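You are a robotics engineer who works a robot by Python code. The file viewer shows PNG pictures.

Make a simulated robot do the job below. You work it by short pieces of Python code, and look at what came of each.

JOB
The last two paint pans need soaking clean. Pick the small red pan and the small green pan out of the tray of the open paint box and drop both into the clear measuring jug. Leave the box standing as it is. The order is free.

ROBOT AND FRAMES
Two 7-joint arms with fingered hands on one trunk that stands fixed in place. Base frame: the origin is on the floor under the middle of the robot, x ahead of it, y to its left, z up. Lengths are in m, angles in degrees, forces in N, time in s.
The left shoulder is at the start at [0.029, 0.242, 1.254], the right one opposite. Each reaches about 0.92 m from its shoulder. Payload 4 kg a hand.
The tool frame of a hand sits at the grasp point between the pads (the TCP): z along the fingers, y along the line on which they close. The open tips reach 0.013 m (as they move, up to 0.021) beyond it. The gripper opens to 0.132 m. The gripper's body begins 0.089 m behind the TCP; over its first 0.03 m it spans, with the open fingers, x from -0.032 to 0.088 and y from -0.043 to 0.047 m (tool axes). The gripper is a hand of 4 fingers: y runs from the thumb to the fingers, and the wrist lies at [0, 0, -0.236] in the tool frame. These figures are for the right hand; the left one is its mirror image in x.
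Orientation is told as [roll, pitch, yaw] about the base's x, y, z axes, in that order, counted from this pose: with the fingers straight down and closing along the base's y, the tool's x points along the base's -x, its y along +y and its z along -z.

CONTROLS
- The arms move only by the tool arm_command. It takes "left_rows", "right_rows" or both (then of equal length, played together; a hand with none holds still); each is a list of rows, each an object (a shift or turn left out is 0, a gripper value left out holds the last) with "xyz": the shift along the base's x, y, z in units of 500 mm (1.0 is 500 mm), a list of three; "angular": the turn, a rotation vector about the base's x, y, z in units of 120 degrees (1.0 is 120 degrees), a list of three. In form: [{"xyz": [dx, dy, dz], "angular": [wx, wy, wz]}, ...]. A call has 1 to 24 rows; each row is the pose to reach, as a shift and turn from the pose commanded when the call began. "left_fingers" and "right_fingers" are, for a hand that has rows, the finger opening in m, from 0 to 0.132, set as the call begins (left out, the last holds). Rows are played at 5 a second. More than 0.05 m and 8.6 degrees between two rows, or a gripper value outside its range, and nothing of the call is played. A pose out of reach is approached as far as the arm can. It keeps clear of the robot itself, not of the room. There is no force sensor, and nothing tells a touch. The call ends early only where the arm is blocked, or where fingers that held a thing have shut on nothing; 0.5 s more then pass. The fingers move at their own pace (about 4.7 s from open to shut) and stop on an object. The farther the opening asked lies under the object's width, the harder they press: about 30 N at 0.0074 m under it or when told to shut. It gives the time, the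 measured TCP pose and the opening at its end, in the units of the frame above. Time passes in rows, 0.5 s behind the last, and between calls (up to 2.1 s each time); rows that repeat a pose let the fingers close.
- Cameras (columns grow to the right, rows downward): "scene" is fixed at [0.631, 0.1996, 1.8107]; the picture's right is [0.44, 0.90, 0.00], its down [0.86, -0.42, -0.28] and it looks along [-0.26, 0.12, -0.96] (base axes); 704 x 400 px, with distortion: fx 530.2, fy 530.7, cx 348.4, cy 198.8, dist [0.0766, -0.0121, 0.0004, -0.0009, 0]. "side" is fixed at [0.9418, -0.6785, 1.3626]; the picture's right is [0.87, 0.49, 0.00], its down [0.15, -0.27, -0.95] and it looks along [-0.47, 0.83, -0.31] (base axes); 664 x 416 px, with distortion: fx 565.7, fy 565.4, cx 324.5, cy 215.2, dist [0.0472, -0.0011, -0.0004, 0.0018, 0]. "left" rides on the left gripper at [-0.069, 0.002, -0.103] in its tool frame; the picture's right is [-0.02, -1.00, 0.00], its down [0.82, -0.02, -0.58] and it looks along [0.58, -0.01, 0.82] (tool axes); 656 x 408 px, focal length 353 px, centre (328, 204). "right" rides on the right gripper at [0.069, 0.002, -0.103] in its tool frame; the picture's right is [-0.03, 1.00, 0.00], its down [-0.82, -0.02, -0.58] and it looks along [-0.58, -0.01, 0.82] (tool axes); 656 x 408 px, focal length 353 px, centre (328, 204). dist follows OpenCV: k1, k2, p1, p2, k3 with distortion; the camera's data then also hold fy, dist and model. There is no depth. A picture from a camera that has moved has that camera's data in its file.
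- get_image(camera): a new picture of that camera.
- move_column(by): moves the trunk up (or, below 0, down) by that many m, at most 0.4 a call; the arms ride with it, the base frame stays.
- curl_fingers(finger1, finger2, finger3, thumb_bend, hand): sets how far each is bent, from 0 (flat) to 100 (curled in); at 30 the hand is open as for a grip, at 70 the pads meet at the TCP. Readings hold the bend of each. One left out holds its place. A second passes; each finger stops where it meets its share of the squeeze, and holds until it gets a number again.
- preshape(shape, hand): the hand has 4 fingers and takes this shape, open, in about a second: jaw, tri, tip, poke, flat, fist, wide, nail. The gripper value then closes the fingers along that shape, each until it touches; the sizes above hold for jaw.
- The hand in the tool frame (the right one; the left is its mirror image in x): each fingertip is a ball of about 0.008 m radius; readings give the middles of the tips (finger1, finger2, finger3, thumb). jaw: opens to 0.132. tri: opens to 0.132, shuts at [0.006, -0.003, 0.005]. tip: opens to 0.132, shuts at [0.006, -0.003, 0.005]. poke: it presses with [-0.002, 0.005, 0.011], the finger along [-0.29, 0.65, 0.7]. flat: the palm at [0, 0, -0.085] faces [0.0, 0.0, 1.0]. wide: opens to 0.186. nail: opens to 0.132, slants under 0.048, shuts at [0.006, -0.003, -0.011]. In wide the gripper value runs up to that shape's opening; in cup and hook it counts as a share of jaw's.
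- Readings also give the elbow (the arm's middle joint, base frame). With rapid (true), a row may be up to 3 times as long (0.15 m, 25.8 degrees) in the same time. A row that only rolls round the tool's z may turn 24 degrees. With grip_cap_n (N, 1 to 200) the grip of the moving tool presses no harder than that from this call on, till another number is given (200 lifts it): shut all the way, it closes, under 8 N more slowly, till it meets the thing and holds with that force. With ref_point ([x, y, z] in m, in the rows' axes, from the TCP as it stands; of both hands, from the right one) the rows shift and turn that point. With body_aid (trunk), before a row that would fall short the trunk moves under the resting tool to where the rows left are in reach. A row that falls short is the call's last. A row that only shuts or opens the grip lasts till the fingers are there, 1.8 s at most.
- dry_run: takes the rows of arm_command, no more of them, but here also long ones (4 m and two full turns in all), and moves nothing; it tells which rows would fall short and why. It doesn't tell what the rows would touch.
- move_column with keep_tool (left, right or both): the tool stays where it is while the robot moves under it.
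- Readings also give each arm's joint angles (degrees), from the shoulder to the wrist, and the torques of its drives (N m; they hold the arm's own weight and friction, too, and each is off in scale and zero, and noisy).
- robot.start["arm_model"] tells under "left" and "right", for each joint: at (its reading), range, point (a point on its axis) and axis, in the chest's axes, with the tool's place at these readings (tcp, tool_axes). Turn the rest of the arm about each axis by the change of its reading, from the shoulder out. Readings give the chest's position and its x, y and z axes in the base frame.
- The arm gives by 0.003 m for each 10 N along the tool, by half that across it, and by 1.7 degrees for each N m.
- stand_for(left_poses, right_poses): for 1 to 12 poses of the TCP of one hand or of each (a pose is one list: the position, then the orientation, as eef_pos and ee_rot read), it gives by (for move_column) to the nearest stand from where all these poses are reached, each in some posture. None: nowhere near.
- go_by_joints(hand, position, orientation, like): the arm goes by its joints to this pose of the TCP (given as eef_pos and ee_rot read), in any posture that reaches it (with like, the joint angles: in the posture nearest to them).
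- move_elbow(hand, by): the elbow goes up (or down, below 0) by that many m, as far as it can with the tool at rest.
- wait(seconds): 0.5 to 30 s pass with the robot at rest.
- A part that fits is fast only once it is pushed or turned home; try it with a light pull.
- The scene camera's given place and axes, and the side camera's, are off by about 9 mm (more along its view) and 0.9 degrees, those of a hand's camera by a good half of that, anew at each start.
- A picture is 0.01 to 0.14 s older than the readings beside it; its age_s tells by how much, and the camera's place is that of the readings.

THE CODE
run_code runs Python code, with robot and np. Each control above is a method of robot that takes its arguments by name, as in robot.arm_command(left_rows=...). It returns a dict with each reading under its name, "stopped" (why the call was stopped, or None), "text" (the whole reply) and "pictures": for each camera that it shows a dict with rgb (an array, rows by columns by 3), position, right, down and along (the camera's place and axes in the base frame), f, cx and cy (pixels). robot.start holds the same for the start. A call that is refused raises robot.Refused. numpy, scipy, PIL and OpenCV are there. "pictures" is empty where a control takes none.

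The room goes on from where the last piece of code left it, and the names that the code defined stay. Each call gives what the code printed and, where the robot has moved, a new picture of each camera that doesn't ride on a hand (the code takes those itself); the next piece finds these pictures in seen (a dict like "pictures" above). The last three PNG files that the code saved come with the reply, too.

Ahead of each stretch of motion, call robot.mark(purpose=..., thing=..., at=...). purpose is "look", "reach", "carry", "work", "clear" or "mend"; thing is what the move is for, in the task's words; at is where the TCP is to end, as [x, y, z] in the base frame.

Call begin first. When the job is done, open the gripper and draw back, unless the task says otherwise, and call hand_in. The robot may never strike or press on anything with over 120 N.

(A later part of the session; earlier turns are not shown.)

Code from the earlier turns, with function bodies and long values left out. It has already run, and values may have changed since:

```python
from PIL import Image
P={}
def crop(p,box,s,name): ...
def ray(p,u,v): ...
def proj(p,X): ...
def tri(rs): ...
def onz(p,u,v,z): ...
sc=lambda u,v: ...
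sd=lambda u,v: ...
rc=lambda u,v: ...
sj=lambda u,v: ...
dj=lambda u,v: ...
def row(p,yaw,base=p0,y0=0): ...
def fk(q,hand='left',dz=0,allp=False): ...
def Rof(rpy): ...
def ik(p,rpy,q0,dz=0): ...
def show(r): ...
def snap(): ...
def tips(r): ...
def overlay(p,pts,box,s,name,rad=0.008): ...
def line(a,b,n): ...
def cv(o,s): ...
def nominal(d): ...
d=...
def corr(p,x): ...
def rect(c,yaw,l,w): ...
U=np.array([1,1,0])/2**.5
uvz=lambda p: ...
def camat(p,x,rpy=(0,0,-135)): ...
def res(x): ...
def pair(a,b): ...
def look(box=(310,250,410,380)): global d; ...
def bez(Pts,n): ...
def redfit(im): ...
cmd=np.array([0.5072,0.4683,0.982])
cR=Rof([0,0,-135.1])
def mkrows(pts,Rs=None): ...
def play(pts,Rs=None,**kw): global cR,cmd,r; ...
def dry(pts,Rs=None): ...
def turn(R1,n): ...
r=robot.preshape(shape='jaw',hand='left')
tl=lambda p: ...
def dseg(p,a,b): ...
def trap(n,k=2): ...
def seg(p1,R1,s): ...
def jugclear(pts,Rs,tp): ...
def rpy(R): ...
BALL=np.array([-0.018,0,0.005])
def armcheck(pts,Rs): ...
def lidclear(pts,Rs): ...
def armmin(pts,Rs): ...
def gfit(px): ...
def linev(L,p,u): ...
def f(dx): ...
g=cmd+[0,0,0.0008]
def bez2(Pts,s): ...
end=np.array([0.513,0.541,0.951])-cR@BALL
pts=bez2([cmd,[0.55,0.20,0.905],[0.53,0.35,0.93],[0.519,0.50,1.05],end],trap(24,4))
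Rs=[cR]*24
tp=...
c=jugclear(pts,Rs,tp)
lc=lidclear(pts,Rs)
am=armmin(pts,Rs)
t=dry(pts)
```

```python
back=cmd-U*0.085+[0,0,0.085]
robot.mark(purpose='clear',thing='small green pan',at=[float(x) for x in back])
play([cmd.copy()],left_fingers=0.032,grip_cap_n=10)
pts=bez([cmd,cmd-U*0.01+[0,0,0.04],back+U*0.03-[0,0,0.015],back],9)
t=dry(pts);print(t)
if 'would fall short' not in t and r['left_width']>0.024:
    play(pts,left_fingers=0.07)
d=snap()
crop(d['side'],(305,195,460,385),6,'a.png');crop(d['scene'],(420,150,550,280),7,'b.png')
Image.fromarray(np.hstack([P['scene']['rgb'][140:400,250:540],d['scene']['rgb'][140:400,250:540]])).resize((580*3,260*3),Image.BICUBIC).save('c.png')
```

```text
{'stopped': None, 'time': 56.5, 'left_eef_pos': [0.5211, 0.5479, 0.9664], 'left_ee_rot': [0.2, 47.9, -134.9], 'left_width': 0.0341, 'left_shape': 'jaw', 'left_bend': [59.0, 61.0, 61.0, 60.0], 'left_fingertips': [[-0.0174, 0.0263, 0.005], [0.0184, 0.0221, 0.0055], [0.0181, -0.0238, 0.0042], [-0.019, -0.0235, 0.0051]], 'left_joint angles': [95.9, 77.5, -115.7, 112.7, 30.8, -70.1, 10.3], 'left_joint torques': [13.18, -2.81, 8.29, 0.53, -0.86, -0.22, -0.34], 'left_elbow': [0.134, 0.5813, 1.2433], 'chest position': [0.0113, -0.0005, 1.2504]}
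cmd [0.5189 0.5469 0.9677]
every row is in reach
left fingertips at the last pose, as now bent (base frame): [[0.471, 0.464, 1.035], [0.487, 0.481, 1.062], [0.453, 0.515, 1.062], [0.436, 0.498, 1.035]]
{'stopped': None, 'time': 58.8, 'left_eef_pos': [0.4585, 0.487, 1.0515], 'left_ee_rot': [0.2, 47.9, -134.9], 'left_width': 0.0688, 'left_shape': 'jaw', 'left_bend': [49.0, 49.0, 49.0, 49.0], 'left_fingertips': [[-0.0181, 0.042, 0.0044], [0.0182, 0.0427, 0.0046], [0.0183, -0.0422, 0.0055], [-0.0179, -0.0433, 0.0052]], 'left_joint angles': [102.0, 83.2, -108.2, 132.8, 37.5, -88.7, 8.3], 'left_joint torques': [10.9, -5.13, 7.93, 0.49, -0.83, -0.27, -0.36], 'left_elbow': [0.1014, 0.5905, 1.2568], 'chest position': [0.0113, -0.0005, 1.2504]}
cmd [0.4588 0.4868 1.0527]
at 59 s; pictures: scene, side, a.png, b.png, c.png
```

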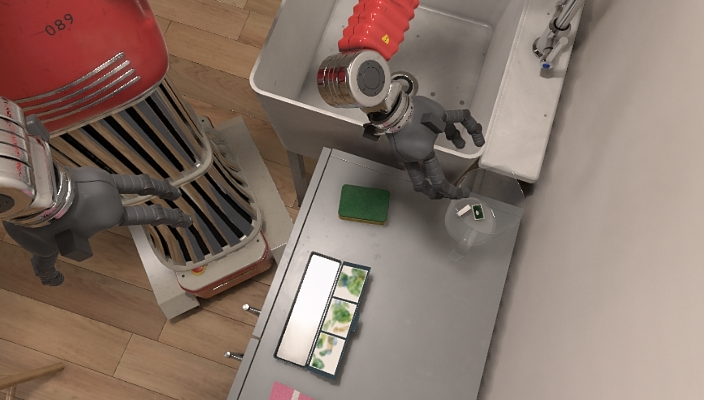

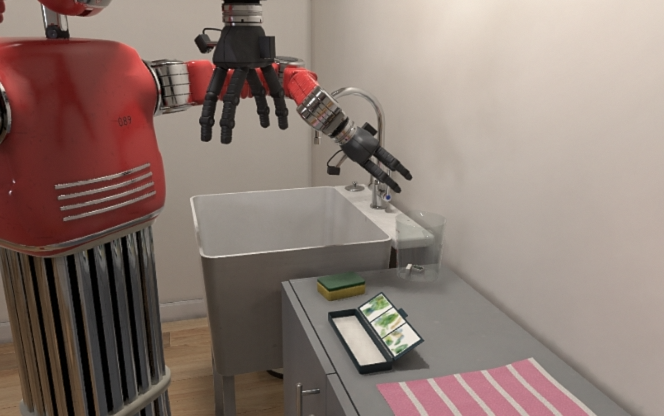

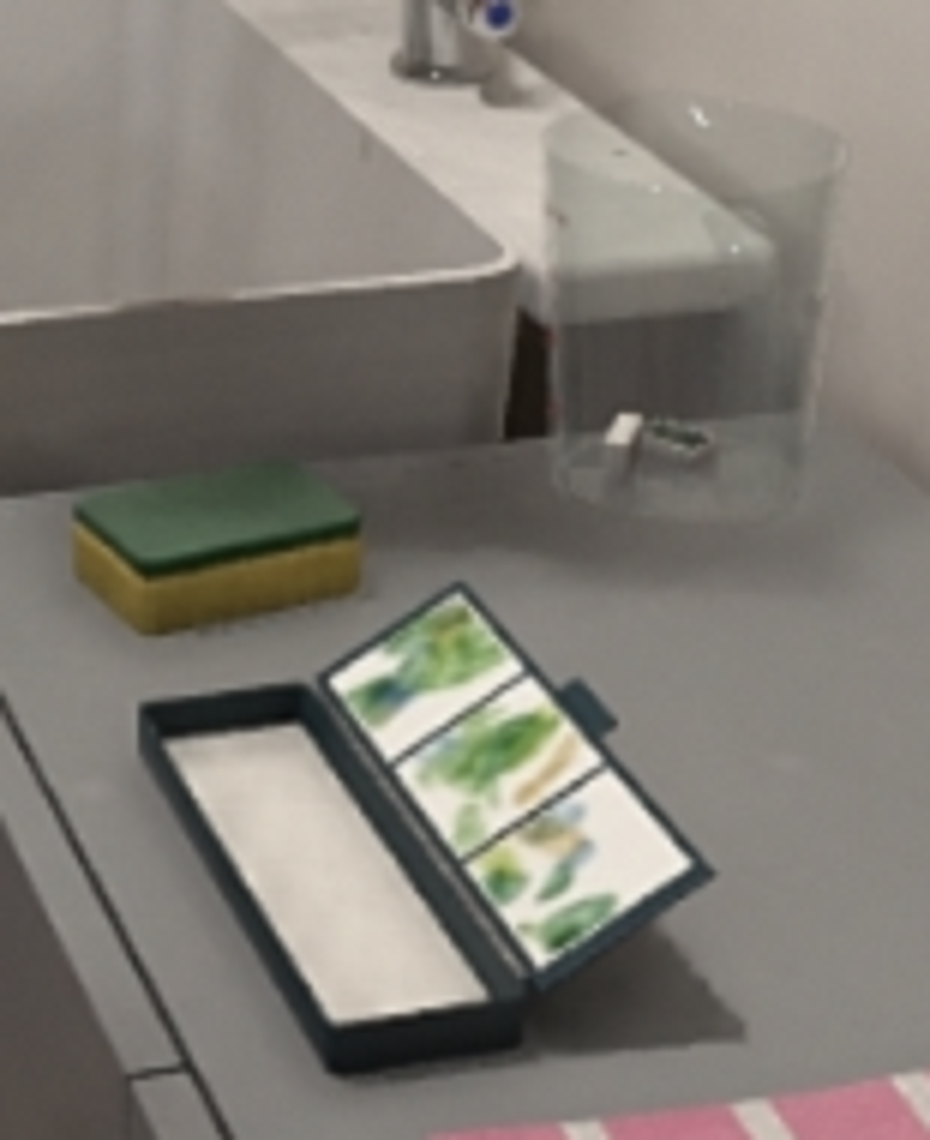

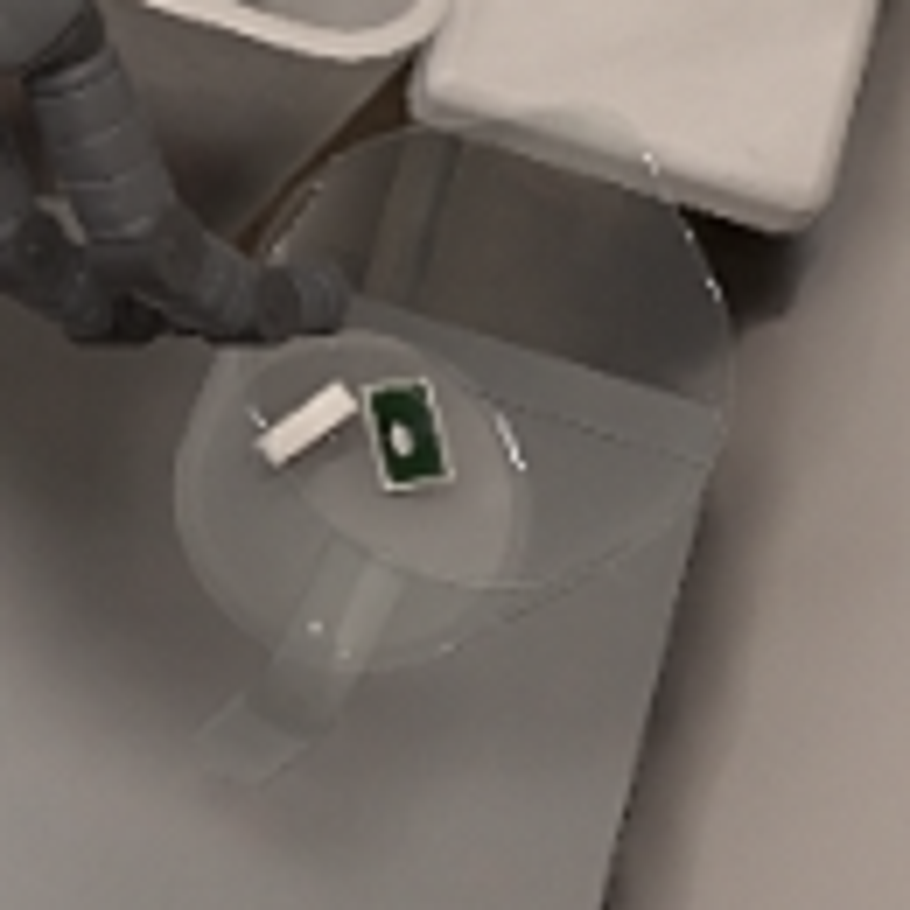

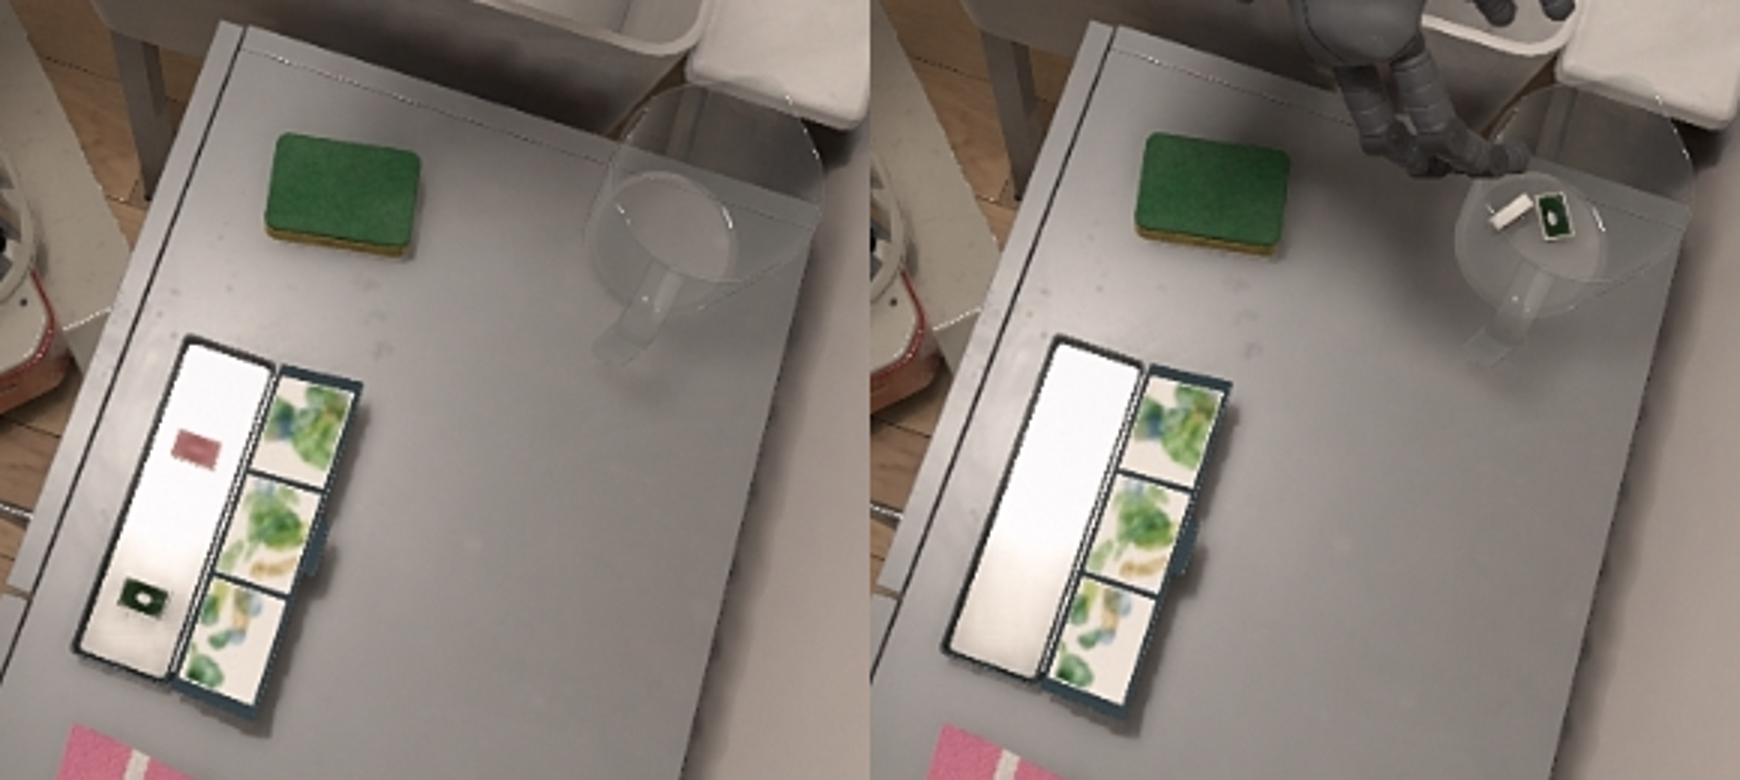

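Request:
hand_in()

```text
Handed in.
```

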